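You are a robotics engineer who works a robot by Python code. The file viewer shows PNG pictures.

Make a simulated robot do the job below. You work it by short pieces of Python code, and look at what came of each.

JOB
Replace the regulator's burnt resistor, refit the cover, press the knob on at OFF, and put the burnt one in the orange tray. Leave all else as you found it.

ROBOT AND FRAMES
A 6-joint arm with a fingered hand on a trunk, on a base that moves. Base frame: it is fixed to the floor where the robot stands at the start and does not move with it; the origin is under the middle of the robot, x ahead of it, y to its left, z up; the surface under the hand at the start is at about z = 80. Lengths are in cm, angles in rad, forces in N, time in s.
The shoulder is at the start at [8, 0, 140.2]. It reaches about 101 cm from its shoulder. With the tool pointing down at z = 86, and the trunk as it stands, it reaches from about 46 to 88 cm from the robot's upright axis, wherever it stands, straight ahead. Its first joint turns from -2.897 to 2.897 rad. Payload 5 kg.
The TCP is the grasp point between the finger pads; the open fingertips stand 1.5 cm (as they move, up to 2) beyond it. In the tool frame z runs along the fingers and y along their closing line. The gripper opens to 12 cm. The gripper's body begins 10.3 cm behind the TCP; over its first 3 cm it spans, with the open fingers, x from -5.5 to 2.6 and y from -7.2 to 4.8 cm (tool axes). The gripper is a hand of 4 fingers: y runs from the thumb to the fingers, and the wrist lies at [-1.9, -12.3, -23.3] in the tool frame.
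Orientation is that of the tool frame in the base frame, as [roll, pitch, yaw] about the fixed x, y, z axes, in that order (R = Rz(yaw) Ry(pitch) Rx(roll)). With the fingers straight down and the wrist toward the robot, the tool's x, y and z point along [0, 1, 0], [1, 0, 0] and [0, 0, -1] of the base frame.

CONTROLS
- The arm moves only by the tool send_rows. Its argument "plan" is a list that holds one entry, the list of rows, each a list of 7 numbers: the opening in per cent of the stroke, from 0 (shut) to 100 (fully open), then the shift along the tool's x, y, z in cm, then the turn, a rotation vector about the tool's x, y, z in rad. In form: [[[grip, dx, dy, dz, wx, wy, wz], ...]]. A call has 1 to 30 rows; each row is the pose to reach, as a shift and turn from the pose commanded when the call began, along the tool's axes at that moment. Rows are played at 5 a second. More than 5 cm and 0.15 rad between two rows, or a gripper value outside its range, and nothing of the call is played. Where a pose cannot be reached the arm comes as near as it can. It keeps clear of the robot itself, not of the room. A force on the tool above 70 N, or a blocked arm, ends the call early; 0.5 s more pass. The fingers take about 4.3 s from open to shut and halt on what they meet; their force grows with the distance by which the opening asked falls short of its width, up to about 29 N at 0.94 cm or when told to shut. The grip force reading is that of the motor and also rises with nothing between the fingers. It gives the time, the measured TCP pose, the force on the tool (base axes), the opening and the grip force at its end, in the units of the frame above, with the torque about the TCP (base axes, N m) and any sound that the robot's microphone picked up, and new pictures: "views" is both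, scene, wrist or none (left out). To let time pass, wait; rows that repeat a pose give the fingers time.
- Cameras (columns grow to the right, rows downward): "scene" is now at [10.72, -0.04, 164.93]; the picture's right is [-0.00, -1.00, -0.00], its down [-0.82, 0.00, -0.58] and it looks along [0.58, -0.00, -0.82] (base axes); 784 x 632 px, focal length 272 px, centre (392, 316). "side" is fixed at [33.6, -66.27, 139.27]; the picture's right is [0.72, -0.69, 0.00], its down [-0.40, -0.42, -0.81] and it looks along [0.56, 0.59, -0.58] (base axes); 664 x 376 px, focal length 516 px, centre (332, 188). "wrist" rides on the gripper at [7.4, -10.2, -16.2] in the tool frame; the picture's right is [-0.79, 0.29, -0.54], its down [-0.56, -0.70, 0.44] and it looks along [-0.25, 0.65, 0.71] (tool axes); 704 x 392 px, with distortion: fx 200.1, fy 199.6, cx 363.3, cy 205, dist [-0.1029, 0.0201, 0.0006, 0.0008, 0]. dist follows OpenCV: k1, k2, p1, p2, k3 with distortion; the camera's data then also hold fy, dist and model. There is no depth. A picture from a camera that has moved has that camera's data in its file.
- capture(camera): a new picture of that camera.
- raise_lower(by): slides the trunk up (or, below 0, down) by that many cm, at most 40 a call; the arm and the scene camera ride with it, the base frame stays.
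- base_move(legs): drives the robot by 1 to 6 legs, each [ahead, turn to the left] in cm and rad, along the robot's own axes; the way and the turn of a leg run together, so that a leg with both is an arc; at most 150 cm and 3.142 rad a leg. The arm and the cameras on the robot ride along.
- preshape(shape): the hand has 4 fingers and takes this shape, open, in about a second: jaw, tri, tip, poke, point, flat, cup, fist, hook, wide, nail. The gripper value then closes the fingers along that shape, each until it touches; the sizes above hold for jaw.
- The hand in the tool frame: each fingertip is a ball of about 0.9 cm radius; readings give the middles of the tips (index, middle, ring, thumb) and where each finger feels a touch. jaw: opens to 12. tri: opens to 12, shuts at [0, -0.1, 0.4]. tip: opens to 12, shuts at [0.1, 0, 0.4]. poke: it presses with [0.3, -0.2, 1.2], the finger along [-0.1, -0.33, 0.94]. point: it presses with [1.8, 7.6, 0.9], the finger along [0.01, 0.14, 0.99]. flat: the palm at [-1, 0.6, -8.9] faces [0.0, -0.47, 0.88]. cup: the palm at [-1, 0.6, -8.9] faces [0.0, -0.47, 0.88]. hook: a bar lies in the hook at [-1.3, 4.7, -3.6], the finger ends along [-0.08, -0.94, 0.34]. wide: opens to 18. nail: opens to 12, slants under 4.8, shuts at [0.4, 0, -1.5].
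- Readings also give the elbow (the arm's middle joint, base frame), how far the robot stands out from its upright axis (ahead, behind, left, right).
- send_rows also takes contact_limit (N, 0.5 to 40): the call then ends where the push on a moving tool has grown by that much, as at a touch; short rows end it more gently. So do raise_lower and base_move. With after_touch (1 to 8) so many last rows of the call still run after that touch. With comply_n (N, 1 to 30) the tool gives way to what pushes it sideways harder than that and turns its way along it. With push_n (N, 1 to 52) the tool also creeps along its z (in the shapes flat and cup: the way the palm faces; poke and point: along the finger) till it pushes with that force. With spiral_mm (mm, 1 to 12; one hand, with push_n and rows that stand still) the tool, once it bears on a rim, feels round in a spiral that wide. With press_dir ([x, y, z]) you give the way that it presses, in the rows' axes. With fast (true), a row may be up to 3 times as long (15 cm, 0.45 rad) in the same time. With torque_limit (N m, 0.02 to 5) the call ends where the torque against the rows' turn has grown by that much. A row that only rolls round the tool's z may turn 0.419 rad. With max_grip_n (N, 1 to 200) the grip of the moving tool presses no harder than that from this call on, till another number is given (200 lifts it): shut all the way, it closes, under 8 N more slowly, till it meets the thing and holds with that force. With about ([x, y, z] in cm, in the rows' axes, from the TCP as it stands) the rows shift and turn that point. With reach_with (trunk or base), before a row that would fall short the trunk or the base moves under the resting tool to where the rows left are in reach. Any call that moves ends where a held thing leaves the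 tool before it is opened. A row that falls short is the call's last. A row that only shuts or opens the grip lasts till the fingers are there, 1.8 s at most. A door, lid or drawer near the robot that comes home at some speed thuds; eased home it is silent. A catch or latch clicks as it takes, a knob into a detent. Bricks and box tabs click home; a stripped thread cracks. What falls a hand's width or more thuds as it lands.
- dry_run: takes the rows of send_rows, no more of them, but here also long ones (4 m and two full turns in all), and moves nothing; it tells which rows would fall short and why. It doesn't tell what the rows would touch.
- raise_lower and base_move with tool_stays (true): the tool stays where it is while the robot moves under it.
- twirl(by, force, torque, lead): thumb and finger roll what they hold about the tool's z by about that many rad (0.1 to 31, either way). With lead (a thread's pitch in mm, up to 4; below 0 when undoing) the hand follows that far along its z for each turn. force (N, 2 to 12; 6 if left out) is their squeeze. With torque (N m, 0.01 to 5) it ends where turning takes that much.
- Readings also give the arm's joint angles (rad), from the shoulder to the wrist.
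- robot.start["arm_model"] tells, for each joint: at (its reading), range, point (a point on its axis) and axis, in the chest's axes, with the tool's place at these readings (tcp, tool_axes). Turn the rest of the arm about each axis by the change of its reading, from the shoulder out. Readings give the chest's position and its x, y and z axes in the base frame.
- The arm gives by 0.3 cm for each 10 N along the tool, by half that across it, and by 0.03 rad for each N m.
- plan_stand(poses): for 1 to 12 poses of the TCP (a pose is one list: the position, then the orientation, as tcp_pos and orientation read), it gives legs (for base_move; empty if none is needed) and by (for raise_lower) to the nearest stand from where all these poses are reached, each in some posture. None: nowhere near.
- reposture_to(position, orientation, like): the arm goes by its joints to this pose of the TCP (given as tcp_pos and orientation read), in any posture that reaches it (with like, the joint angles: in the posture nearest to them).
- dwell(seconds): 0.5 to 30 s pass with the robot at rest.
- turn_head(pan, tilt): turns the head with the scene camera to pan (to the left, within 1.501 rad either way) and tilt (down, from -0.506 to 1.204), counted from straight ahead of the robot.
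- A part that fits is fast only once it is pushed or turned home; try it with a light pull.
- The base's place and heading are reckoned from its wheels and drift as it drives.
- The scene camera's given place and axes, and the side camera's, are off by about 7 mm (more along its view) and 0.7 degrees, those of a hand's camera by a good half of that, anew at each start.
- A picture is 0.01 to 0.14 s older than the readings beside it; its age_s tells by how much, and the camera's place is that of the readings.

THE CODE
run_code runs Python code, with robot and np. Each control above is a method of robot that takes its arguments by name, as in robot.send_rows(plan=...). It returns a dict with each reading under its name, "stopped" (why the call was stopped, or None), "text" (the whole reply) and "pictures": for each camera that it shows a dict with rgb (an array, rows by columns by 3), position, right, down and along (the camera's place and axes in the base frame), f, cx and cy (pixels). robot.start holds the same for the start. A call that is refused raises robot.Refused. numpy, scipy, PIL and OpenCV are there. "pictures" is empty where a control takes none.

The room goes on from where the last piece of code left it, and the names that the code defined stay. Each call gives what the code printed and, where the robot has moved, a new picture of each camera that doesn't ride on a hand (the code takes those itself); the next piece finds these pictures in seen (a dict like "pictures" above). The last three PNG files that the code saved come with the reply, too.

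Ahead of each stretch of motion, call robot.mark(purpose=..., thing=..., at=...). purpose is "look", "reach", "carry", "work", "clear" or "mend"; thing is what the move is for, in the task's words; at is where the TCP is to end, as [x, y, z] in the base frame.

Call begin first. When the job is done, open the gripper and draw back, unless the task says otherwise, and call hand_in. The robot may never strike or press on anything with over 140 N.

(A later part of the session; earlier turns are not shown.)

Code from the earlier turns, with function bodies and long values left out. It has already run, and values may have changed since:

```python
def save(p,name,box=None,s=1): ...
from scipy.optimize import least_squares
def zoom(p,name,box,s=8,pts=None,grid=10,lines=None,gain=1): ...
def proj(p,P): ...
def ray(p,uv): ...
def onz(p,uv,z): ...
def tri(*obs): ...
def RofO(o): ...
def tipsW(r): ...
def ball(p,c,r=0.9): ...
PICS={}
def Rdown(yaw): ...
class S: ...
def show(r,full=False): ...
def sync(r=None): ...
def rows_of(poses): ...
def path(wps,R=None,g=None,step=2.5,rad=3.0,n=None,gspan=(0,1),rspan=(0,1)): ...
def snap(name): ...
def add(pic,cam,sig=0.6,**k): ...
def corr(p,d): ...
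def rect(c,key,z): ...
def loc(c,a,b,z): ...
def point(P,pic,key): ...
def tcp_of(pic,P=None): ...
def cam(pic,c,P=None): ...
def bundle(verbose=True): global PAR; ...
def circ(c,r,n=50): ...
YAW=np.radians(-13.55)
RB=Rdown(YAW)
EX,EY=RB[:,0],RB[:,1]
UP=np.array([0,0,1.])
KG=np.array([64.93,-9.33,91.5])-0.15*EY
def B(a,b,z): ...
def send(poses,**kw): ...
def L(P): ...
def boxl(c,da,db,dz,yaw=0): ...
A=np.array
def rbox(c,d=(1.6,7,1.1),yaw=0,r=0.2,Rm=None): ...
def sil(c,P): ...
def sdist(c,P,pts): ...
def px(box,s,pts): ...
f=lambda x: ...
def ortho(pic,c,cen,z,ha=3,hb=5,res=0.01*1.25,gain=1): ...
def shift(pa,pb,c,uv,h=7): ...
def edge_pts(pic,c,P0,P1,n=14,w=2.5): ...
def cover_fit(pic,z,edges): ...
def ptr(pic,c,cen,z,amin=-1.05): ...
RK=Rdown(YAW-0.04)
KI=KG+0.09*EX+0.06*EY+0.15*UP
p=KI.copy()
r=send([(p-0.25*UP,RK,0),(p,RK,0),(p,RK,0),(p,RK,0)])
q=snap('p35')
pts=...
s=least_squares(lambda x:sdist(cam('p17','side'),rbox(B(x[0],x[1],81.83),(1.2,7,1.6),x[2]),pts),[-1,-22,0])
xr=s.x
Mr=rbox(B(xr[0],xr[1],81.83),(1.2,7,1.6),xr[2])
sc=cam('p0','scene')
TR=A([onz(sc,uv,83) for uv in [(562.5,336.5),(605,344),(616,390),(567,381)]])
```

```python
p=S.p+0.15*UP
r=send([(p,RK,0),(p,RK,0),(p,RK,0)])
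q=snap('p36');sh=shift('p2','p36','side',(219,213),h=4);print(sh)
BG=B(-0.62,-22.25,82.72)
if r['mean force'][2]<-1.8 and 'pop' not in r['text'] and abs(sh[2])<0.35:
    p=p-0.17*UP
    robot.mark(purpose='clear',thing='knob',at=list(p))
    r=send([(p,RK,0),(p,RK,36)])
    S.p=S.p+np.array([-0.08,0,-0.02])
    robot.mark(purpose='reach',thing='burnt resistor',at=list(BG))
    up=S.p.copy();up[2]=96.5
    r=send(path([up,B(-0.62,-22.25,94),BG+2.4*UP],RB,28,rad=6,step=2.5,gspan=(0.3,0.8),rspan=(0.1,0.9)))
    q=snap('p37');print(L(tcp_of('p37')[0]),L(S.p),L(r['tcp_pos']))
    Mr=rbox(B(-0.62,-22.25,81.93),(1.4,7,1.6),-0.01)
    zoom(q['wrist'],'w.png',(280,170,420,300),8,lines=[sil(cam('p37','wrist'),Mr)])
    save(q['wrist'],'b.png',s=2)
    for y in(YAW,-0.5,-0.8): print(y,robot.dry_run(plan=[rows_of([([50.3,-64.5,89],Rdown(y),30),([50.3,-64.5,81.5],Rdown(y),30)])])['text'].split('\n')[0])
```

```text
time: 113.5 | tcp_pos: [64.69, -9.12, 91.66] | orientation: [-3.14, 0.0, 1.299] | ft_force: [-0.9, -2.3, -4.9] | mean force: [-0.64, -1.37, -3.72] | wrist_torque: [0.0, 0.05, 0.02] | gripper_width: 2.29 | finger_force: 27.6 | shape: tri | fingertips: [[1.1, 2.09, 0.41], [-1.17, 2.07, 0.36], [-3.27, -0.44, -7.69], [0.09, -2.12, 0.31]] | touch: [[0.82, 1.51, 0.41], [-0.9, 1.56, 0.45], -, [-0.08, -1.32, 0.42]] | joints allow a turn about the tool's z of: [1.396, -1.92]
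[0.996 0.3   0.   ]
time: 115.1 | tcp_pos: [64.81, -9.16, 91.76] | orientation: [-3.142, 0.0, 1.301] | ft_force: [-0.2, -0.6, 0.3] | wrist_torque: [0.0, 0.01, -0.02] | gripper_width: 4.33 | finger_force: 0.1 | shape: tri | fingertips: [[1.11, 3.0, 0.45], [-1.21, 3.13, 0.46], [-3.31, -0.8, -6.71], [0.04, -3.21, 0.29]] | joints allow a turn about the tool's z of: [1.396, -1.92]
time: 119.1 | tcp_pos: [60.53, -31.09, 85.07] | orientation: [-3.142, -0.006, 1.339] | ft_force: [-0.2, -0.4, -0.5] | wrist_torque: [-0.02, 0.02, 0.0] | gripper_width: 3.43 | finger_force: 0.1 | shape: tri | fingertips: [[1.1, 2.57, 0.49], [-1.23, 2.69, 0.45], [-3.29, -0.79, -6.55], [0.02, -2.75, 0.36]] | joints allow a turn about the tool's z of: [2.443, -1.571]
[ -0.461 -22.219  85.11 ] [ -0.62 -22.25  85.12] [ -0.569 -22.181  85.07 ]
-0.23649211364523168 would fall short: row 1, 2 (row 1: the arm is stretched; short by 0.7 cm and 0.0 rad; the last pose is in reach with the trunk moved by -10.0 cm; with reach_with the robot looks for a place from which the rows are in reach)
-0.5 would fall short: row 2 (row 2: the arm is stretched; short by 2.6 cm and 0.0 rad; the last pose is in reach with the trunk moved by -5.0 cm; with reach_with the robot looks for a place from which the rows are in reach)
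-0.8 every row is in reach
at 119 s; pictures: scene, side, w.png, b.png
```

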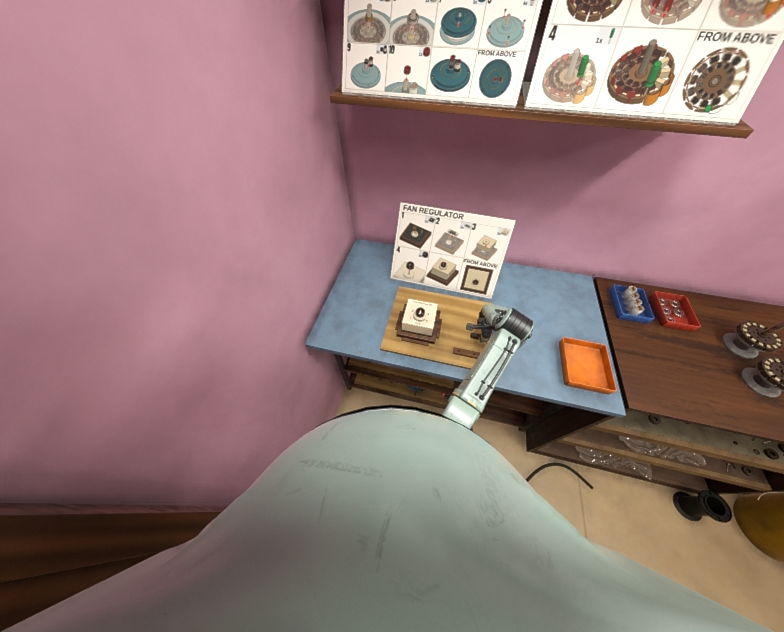

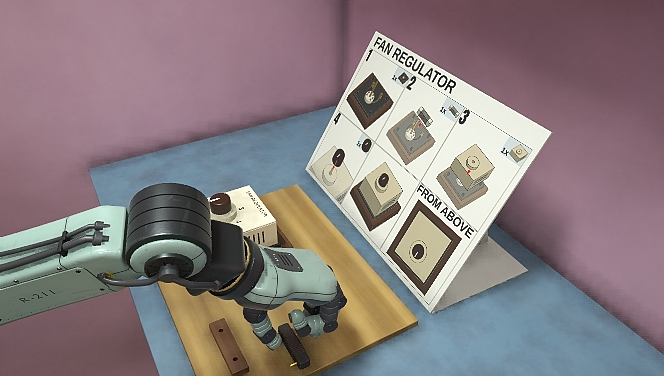

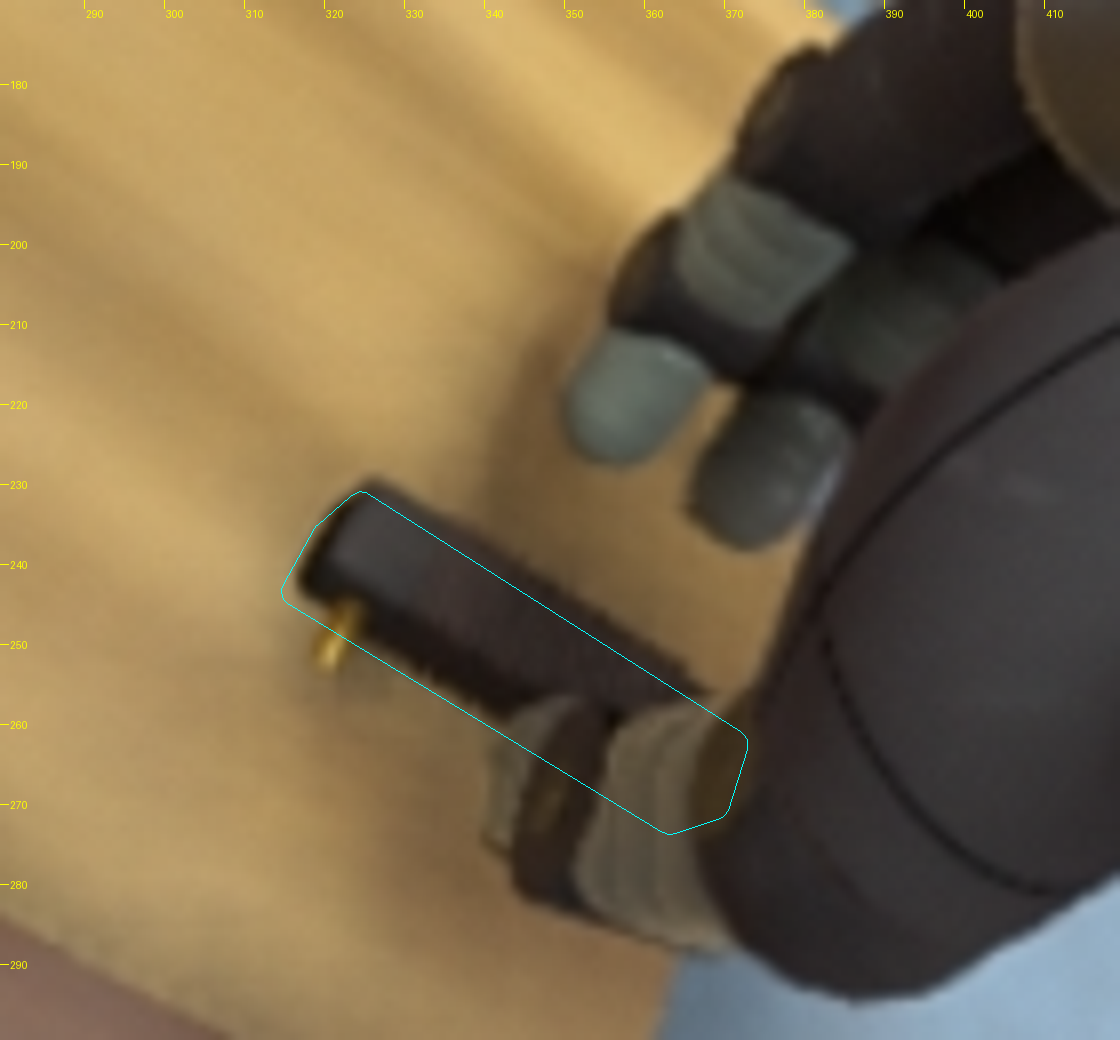

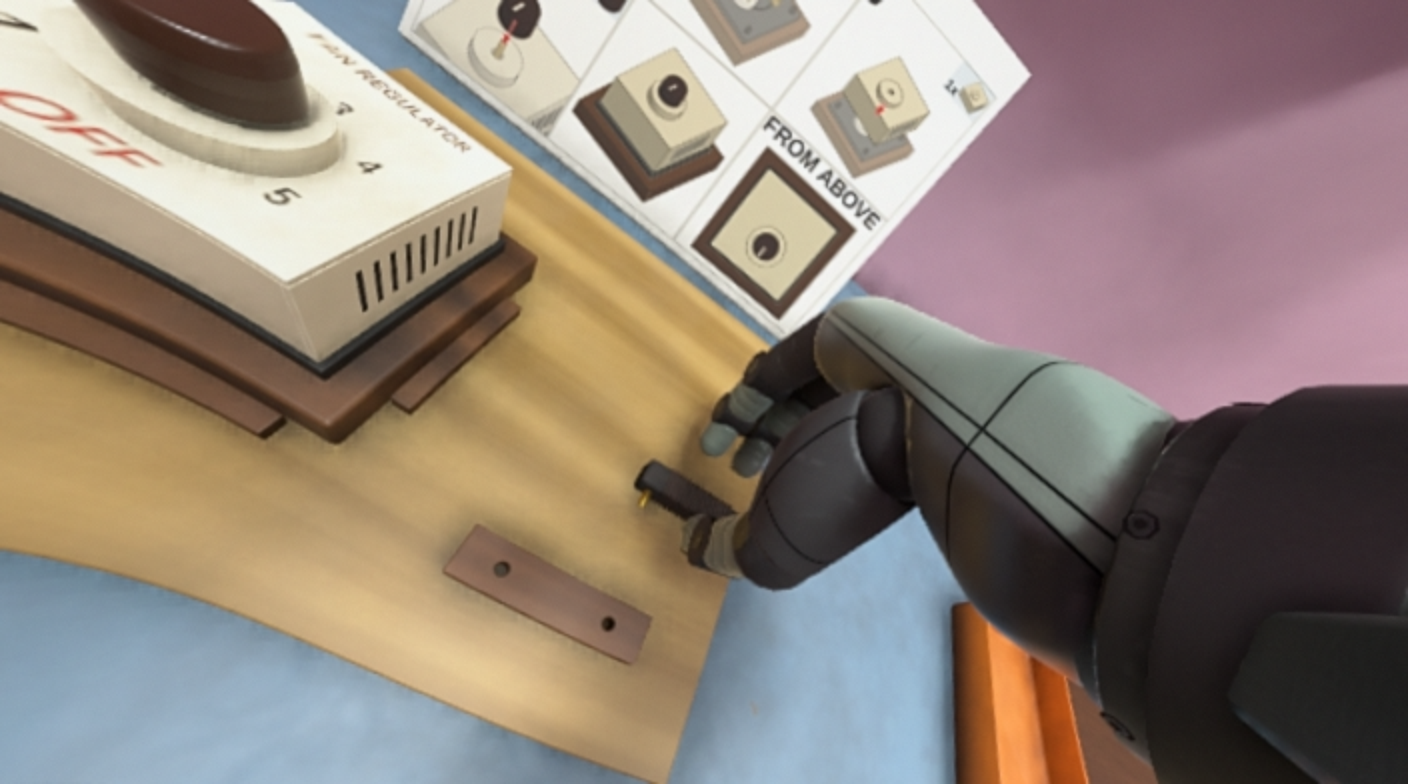

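```python
BG=B(-0.53,-22.3,82.72)
r=send(path([BG],RB,24,n=4),contact_limit=5)
p=S.p.copy()
r=send([(p,RB,12),(p,RB,0),(p,RB,0)],max_grip_n=10)
q=snap('p38');zoom(q['wrist'],'b.png',(280,170,420,300),8,gain=1.4)
TP=np.array([50.2,-64.3,81.9]);RT=Rdown(-0.85)
if r['gripper_width']>0.6:
    robot.mark(purpose='carry',thing='burnt resistor',at=list(TP))
    r=send(path([p+7*UP,TP+8*UP,TP+2*UP],RT,0,rad=4,n=24,rspan=(0.1,0.85)))
    q=snap('p39');print(r['joint angles'])
    save(q['wrist'],'w.png',s=2)
```

```text
time: 120.5 | tcp_pos: [60.59, -31.19, 82.82] | orientation: [-3.141, -0.004, 1.339] | ft_force: [-0.5, 1.0, -0.6] | wrist_torque: [-0.02, -0.03, 0.0] | gripper_width: 3.0 | finger_force: 0.0 | shape: tri | fingertips: [[1.07, 2.36, 0.43], [-1.09, 2.41, 0.46], [-3.29, -0.86, -6.58], [0.06, -2.54, 0.28]] | joints allow a turn about the tool's z of: [2.269, -1.396]
time: 122.5 | tcp_pos: [60.59, -31.18, 82.83] | orientation: [-3.141, -0.006, 1.339] | ft_force: [-0.3, 0.6, 0.2] | mean force: [0.0, -0.11, 0.03] | wrist_torque: [0.02, -0.01, 0.02] | gripper_width: 1.53 | finger_force: 9.8 | shape: tri | fingertips: [[1.09, 1.44, 0.53], [-1.25, 1.61, 0.45], [-3.17, -0.83, -7.59], [0.07, -1.46, 0.28]] | touch: [[1.03, 0.78, 0.42], [-1.22, 0.79, 0.4], -, [-0.03, -0.86, 0.31]] | joints allow a turn about the tool's z of: [2.269, -1.396]
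time: 127.7 | tcp_pos: [50.37, -64.3, 83.78] | orientation: [-3.139, 0.0, 0.727] | ft_force: [0.4, -1.4, -1.0] | wrist_torque: [-0.01, -0.01, -0.01] | gripper_width: 1.35 | finger_force: 9.8 | shape: tri | fingertips: [[1.2, 1.43, 0.39], [-1.09, 1.5, 0.55], [-3.33, -0.53, -7.82], [-0.05, -1.59, 0.3]] | touch: [[1.12, 0.87, 0.41], [-1.21, 0.85, 0.36], -, [-0.01, -0.9, 0.26]] | joints allow a turn about the tool's z of: [0.873, -0.349]
[1.045, 0.796, 0.0, 0.674, 0.162, -0.841, -0.271]
at 128 s; pictures: scene, side, b.png, w.png
```

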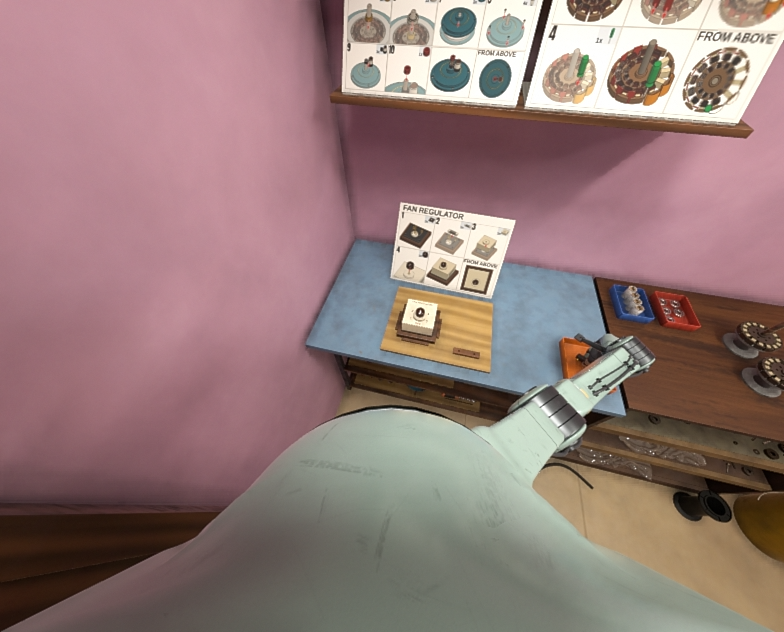

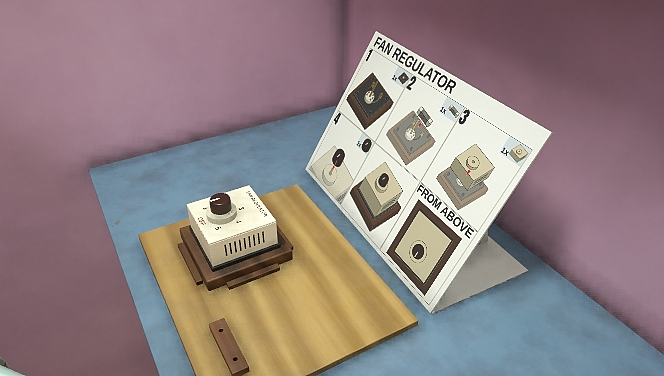

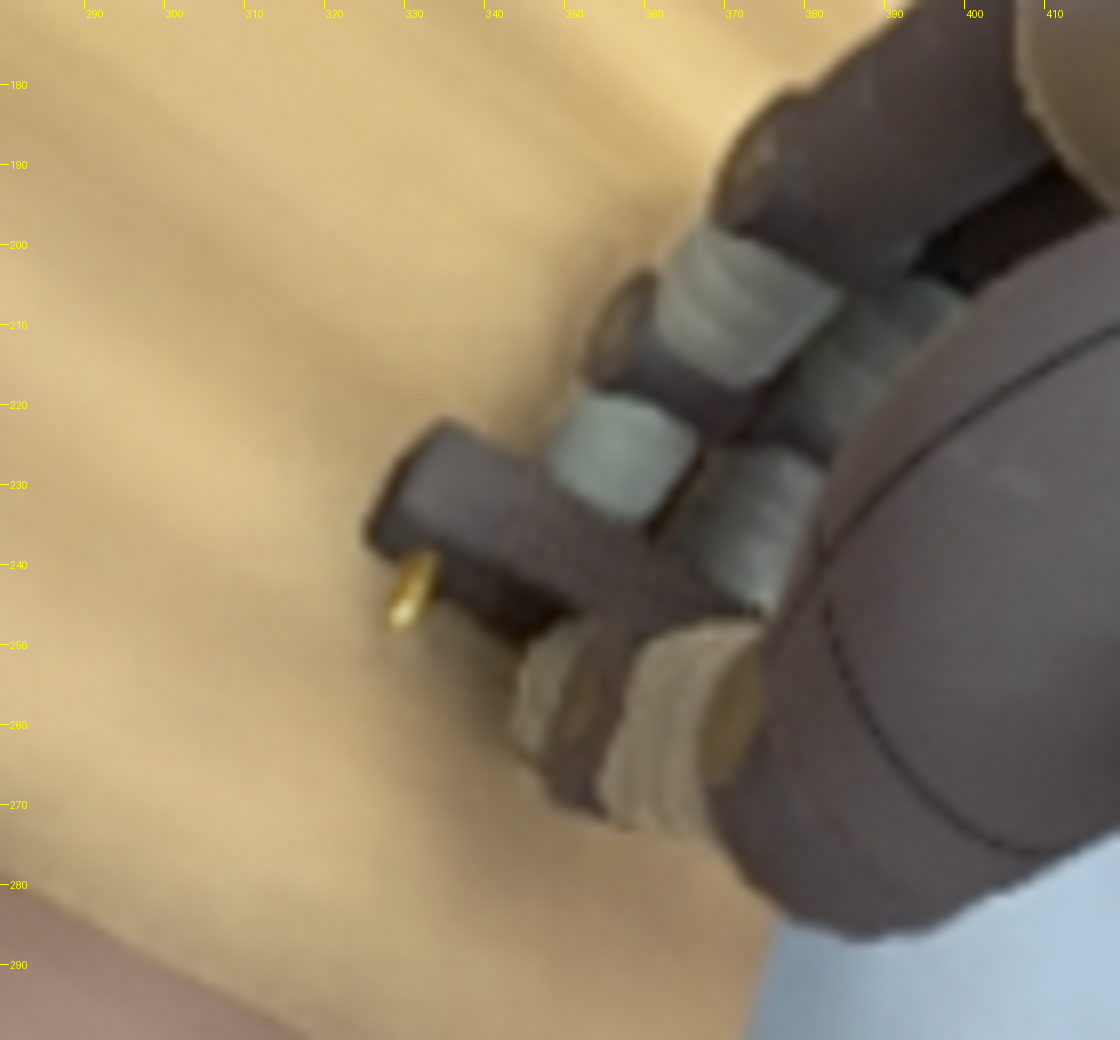

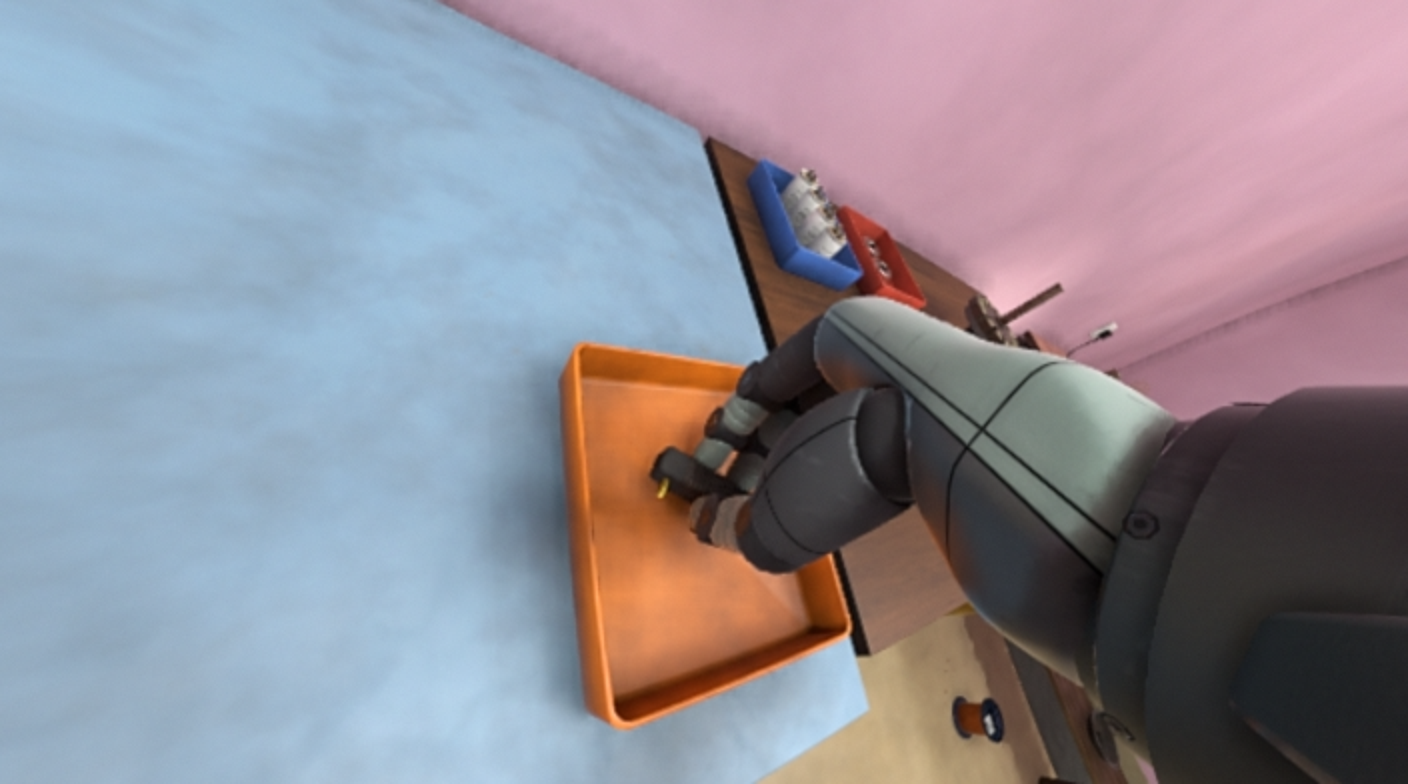

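```python
TP2=TP+np.array([-0.3,0.4,0])
r=send([(TP2+UP*h,RT,0) for h in(1.4,0.9,0.6,0.35,0.15,-0.05,-0.25,-0.45)],contact_limit=3)
if r['stopped'] and r['tcp_pos'][2]<83:
    p=S.p.copy();END=p+np.array([-3,4,16])
    robot.mark(purpose='clear',thing='burnt resistor',at=list(END))
    r=send([(p,RT,26)])
    r=send(path([p+8*UP,END],RT,70,rad=4,n=11,gspan=(0.15,1)))
q=snap('p40')
save(q['wrist'],'w.png',s=2);zoom(q['side'],'a.png',(170,175,305,300),8)
for n,c,uv in[('ptr','side',(215,199)),('knob bottom','side',(219,213)),('vent','side',(244,243)),('cNL','side',(188,205)),('cFL','side',(248,187)),('wood','side',(208,286)),('rest','side',(246,368))]: print(n,shift('p0','p40',c,uv,h=5))
```

```text
time: 129.8 | tcp_pos: [50.05, -63.94, 81.8] | orientation: [-3.141, 0.002, 0.727] | ft_force: [-0.2, -0.1, 0.3] | wrist_torque: [-0.02, 0.0, 0.0] | gripper_width: 1.4 | finger_force: 10.3 | shape: tri | fingertips: [[1.2, 1.43, 0.39], [-1.12, 1.56, 0.38], [-3.33, -0.53, -7.82], [-0.05, -1.59, 0.3]] | touch: [[1.2, 0.63, 0.47], [-1.09, 0.77, 0.41], -, [-0.04, -0.8, 0.35]] | joints allow a turn about the tool's z of: [0.873, -0.175] | stopped in row 7: the force on the tool changed by as much as was asked; the commanded pose now lies on the row's line, as far along as the tool got
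time: 131.2 | tcp_pos: [50.06, -63.95, 81.76] | orientation: [-3.141, 0.0, 0.727] | ft_force: [-0.1, -1.0, 0.1] | mean force: [0.08, 0.19, 0.54] | wrist_torque: [0.0, 0.01, 0.06] | gripper_width: 3.3 | finger_force: 0.0 | shape: tri | fingertips: [[1.17, 2.44, 0.39], [-1.1, 2.38, 0.43], [-3.25, -0.81, -6.63], [0.07, -2.58, 0.23]] | joints allow a turn about the tool's z of: [0.873, -0.175]
time: 133.9 | tcp_pos: [47.04, -59.87, 97.92] | orientation: [-3.141, 0.002, 0.727] | ft_force: [-0.5, 0.7, -0.1] | wrist_torque: [0.0, 0.05, 0.0] | gripper_width: 7.86 | finger_force: 0.0 | shape: tri | fingertips: [[1.09, 4.96, 0.51], [-1.18, 5.0, 0.52], [-3.29, -0.78, -6.49], [-0.06, -5.05, 0.34]] | joints allow a turn about the tool's z of: [1.745, -1.222]
ptr [ 0.991  0.4   -0.1  ]
knob bottom [ 0.995 -0.1    0.1  ]
vent [ 0.966 -0.3    0.3  ]
cNL [ 0.998 -0.2    0.   ]
cFL [ 0.996 -0.3    0.   ]
wood [ 0.121 -2.     4.   ]
rest [0.652 3.8   4.   ]
at 134 s; pictures: scene, side, w.png, a.png
```

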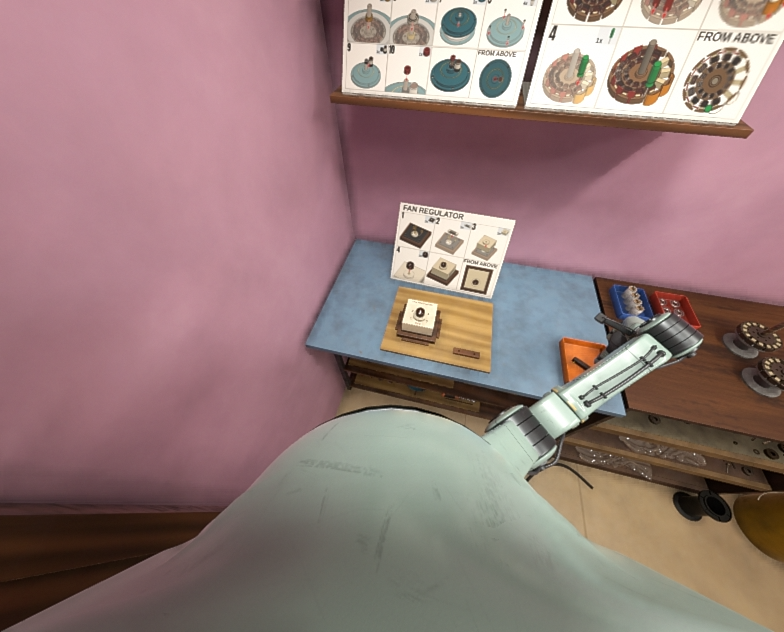

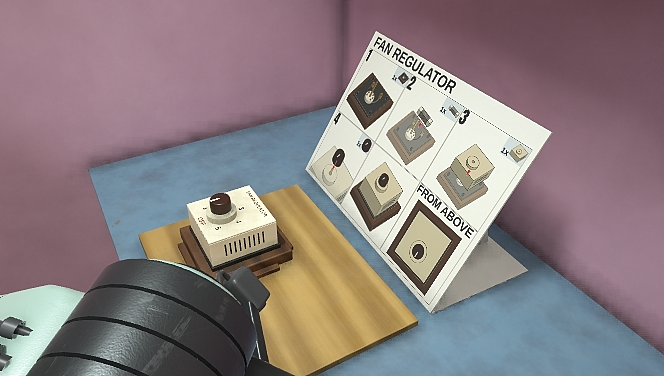

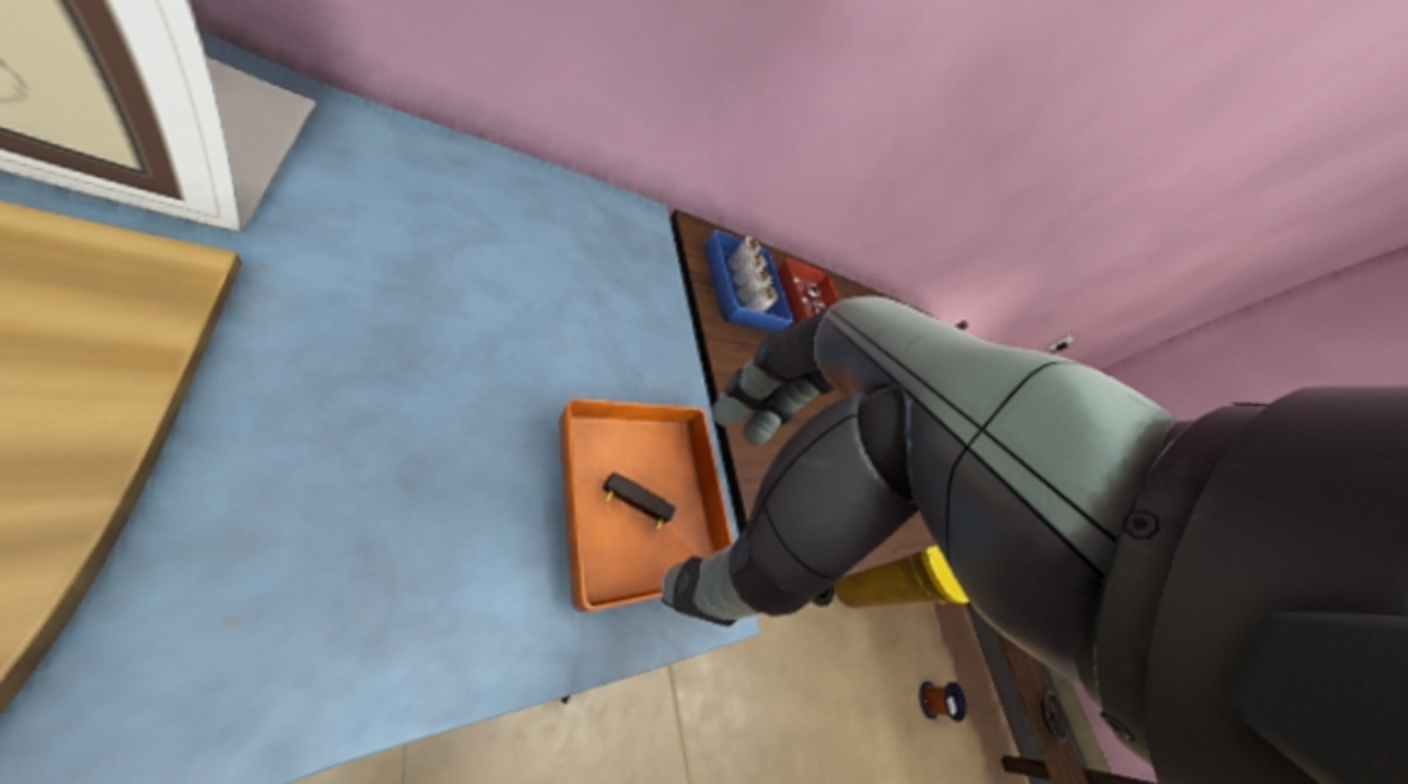

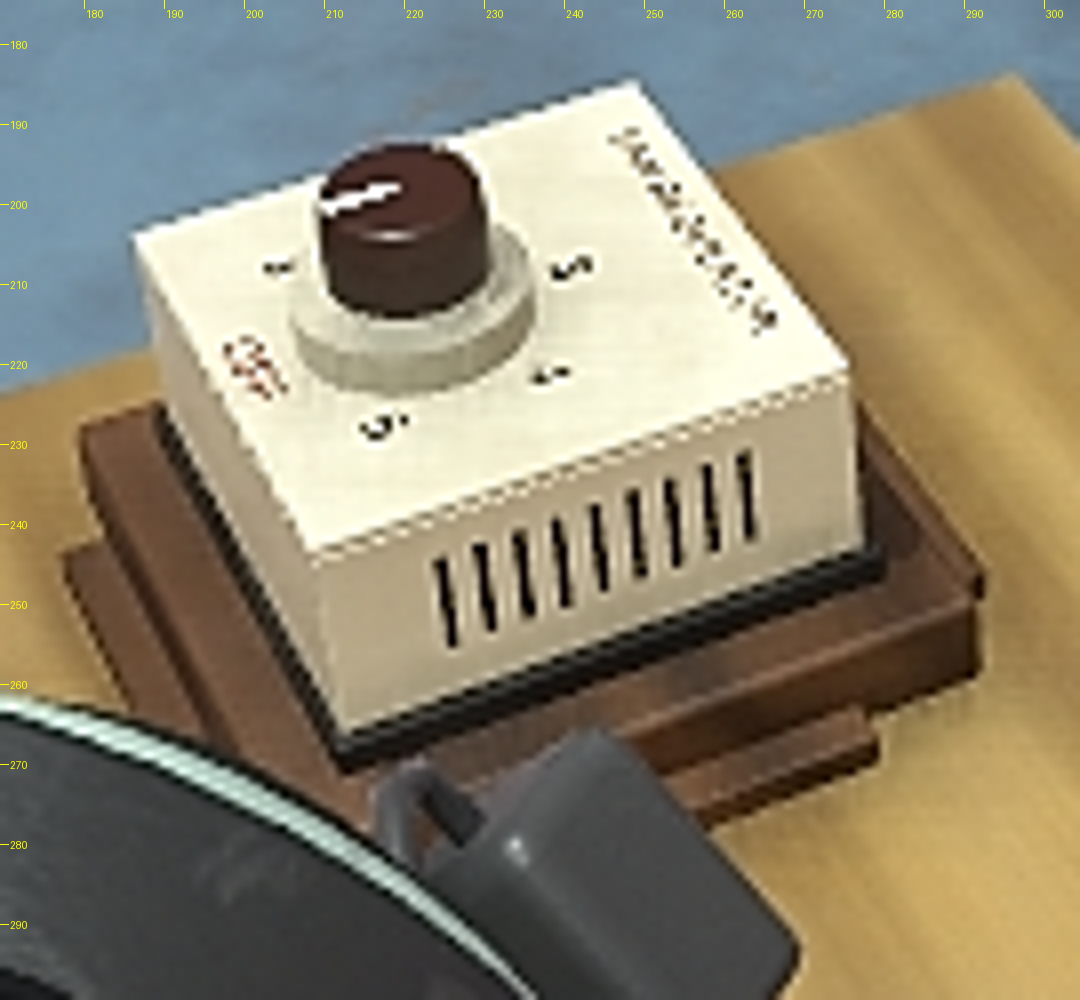

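Request:
hand_in()

```text
Handed in.
```

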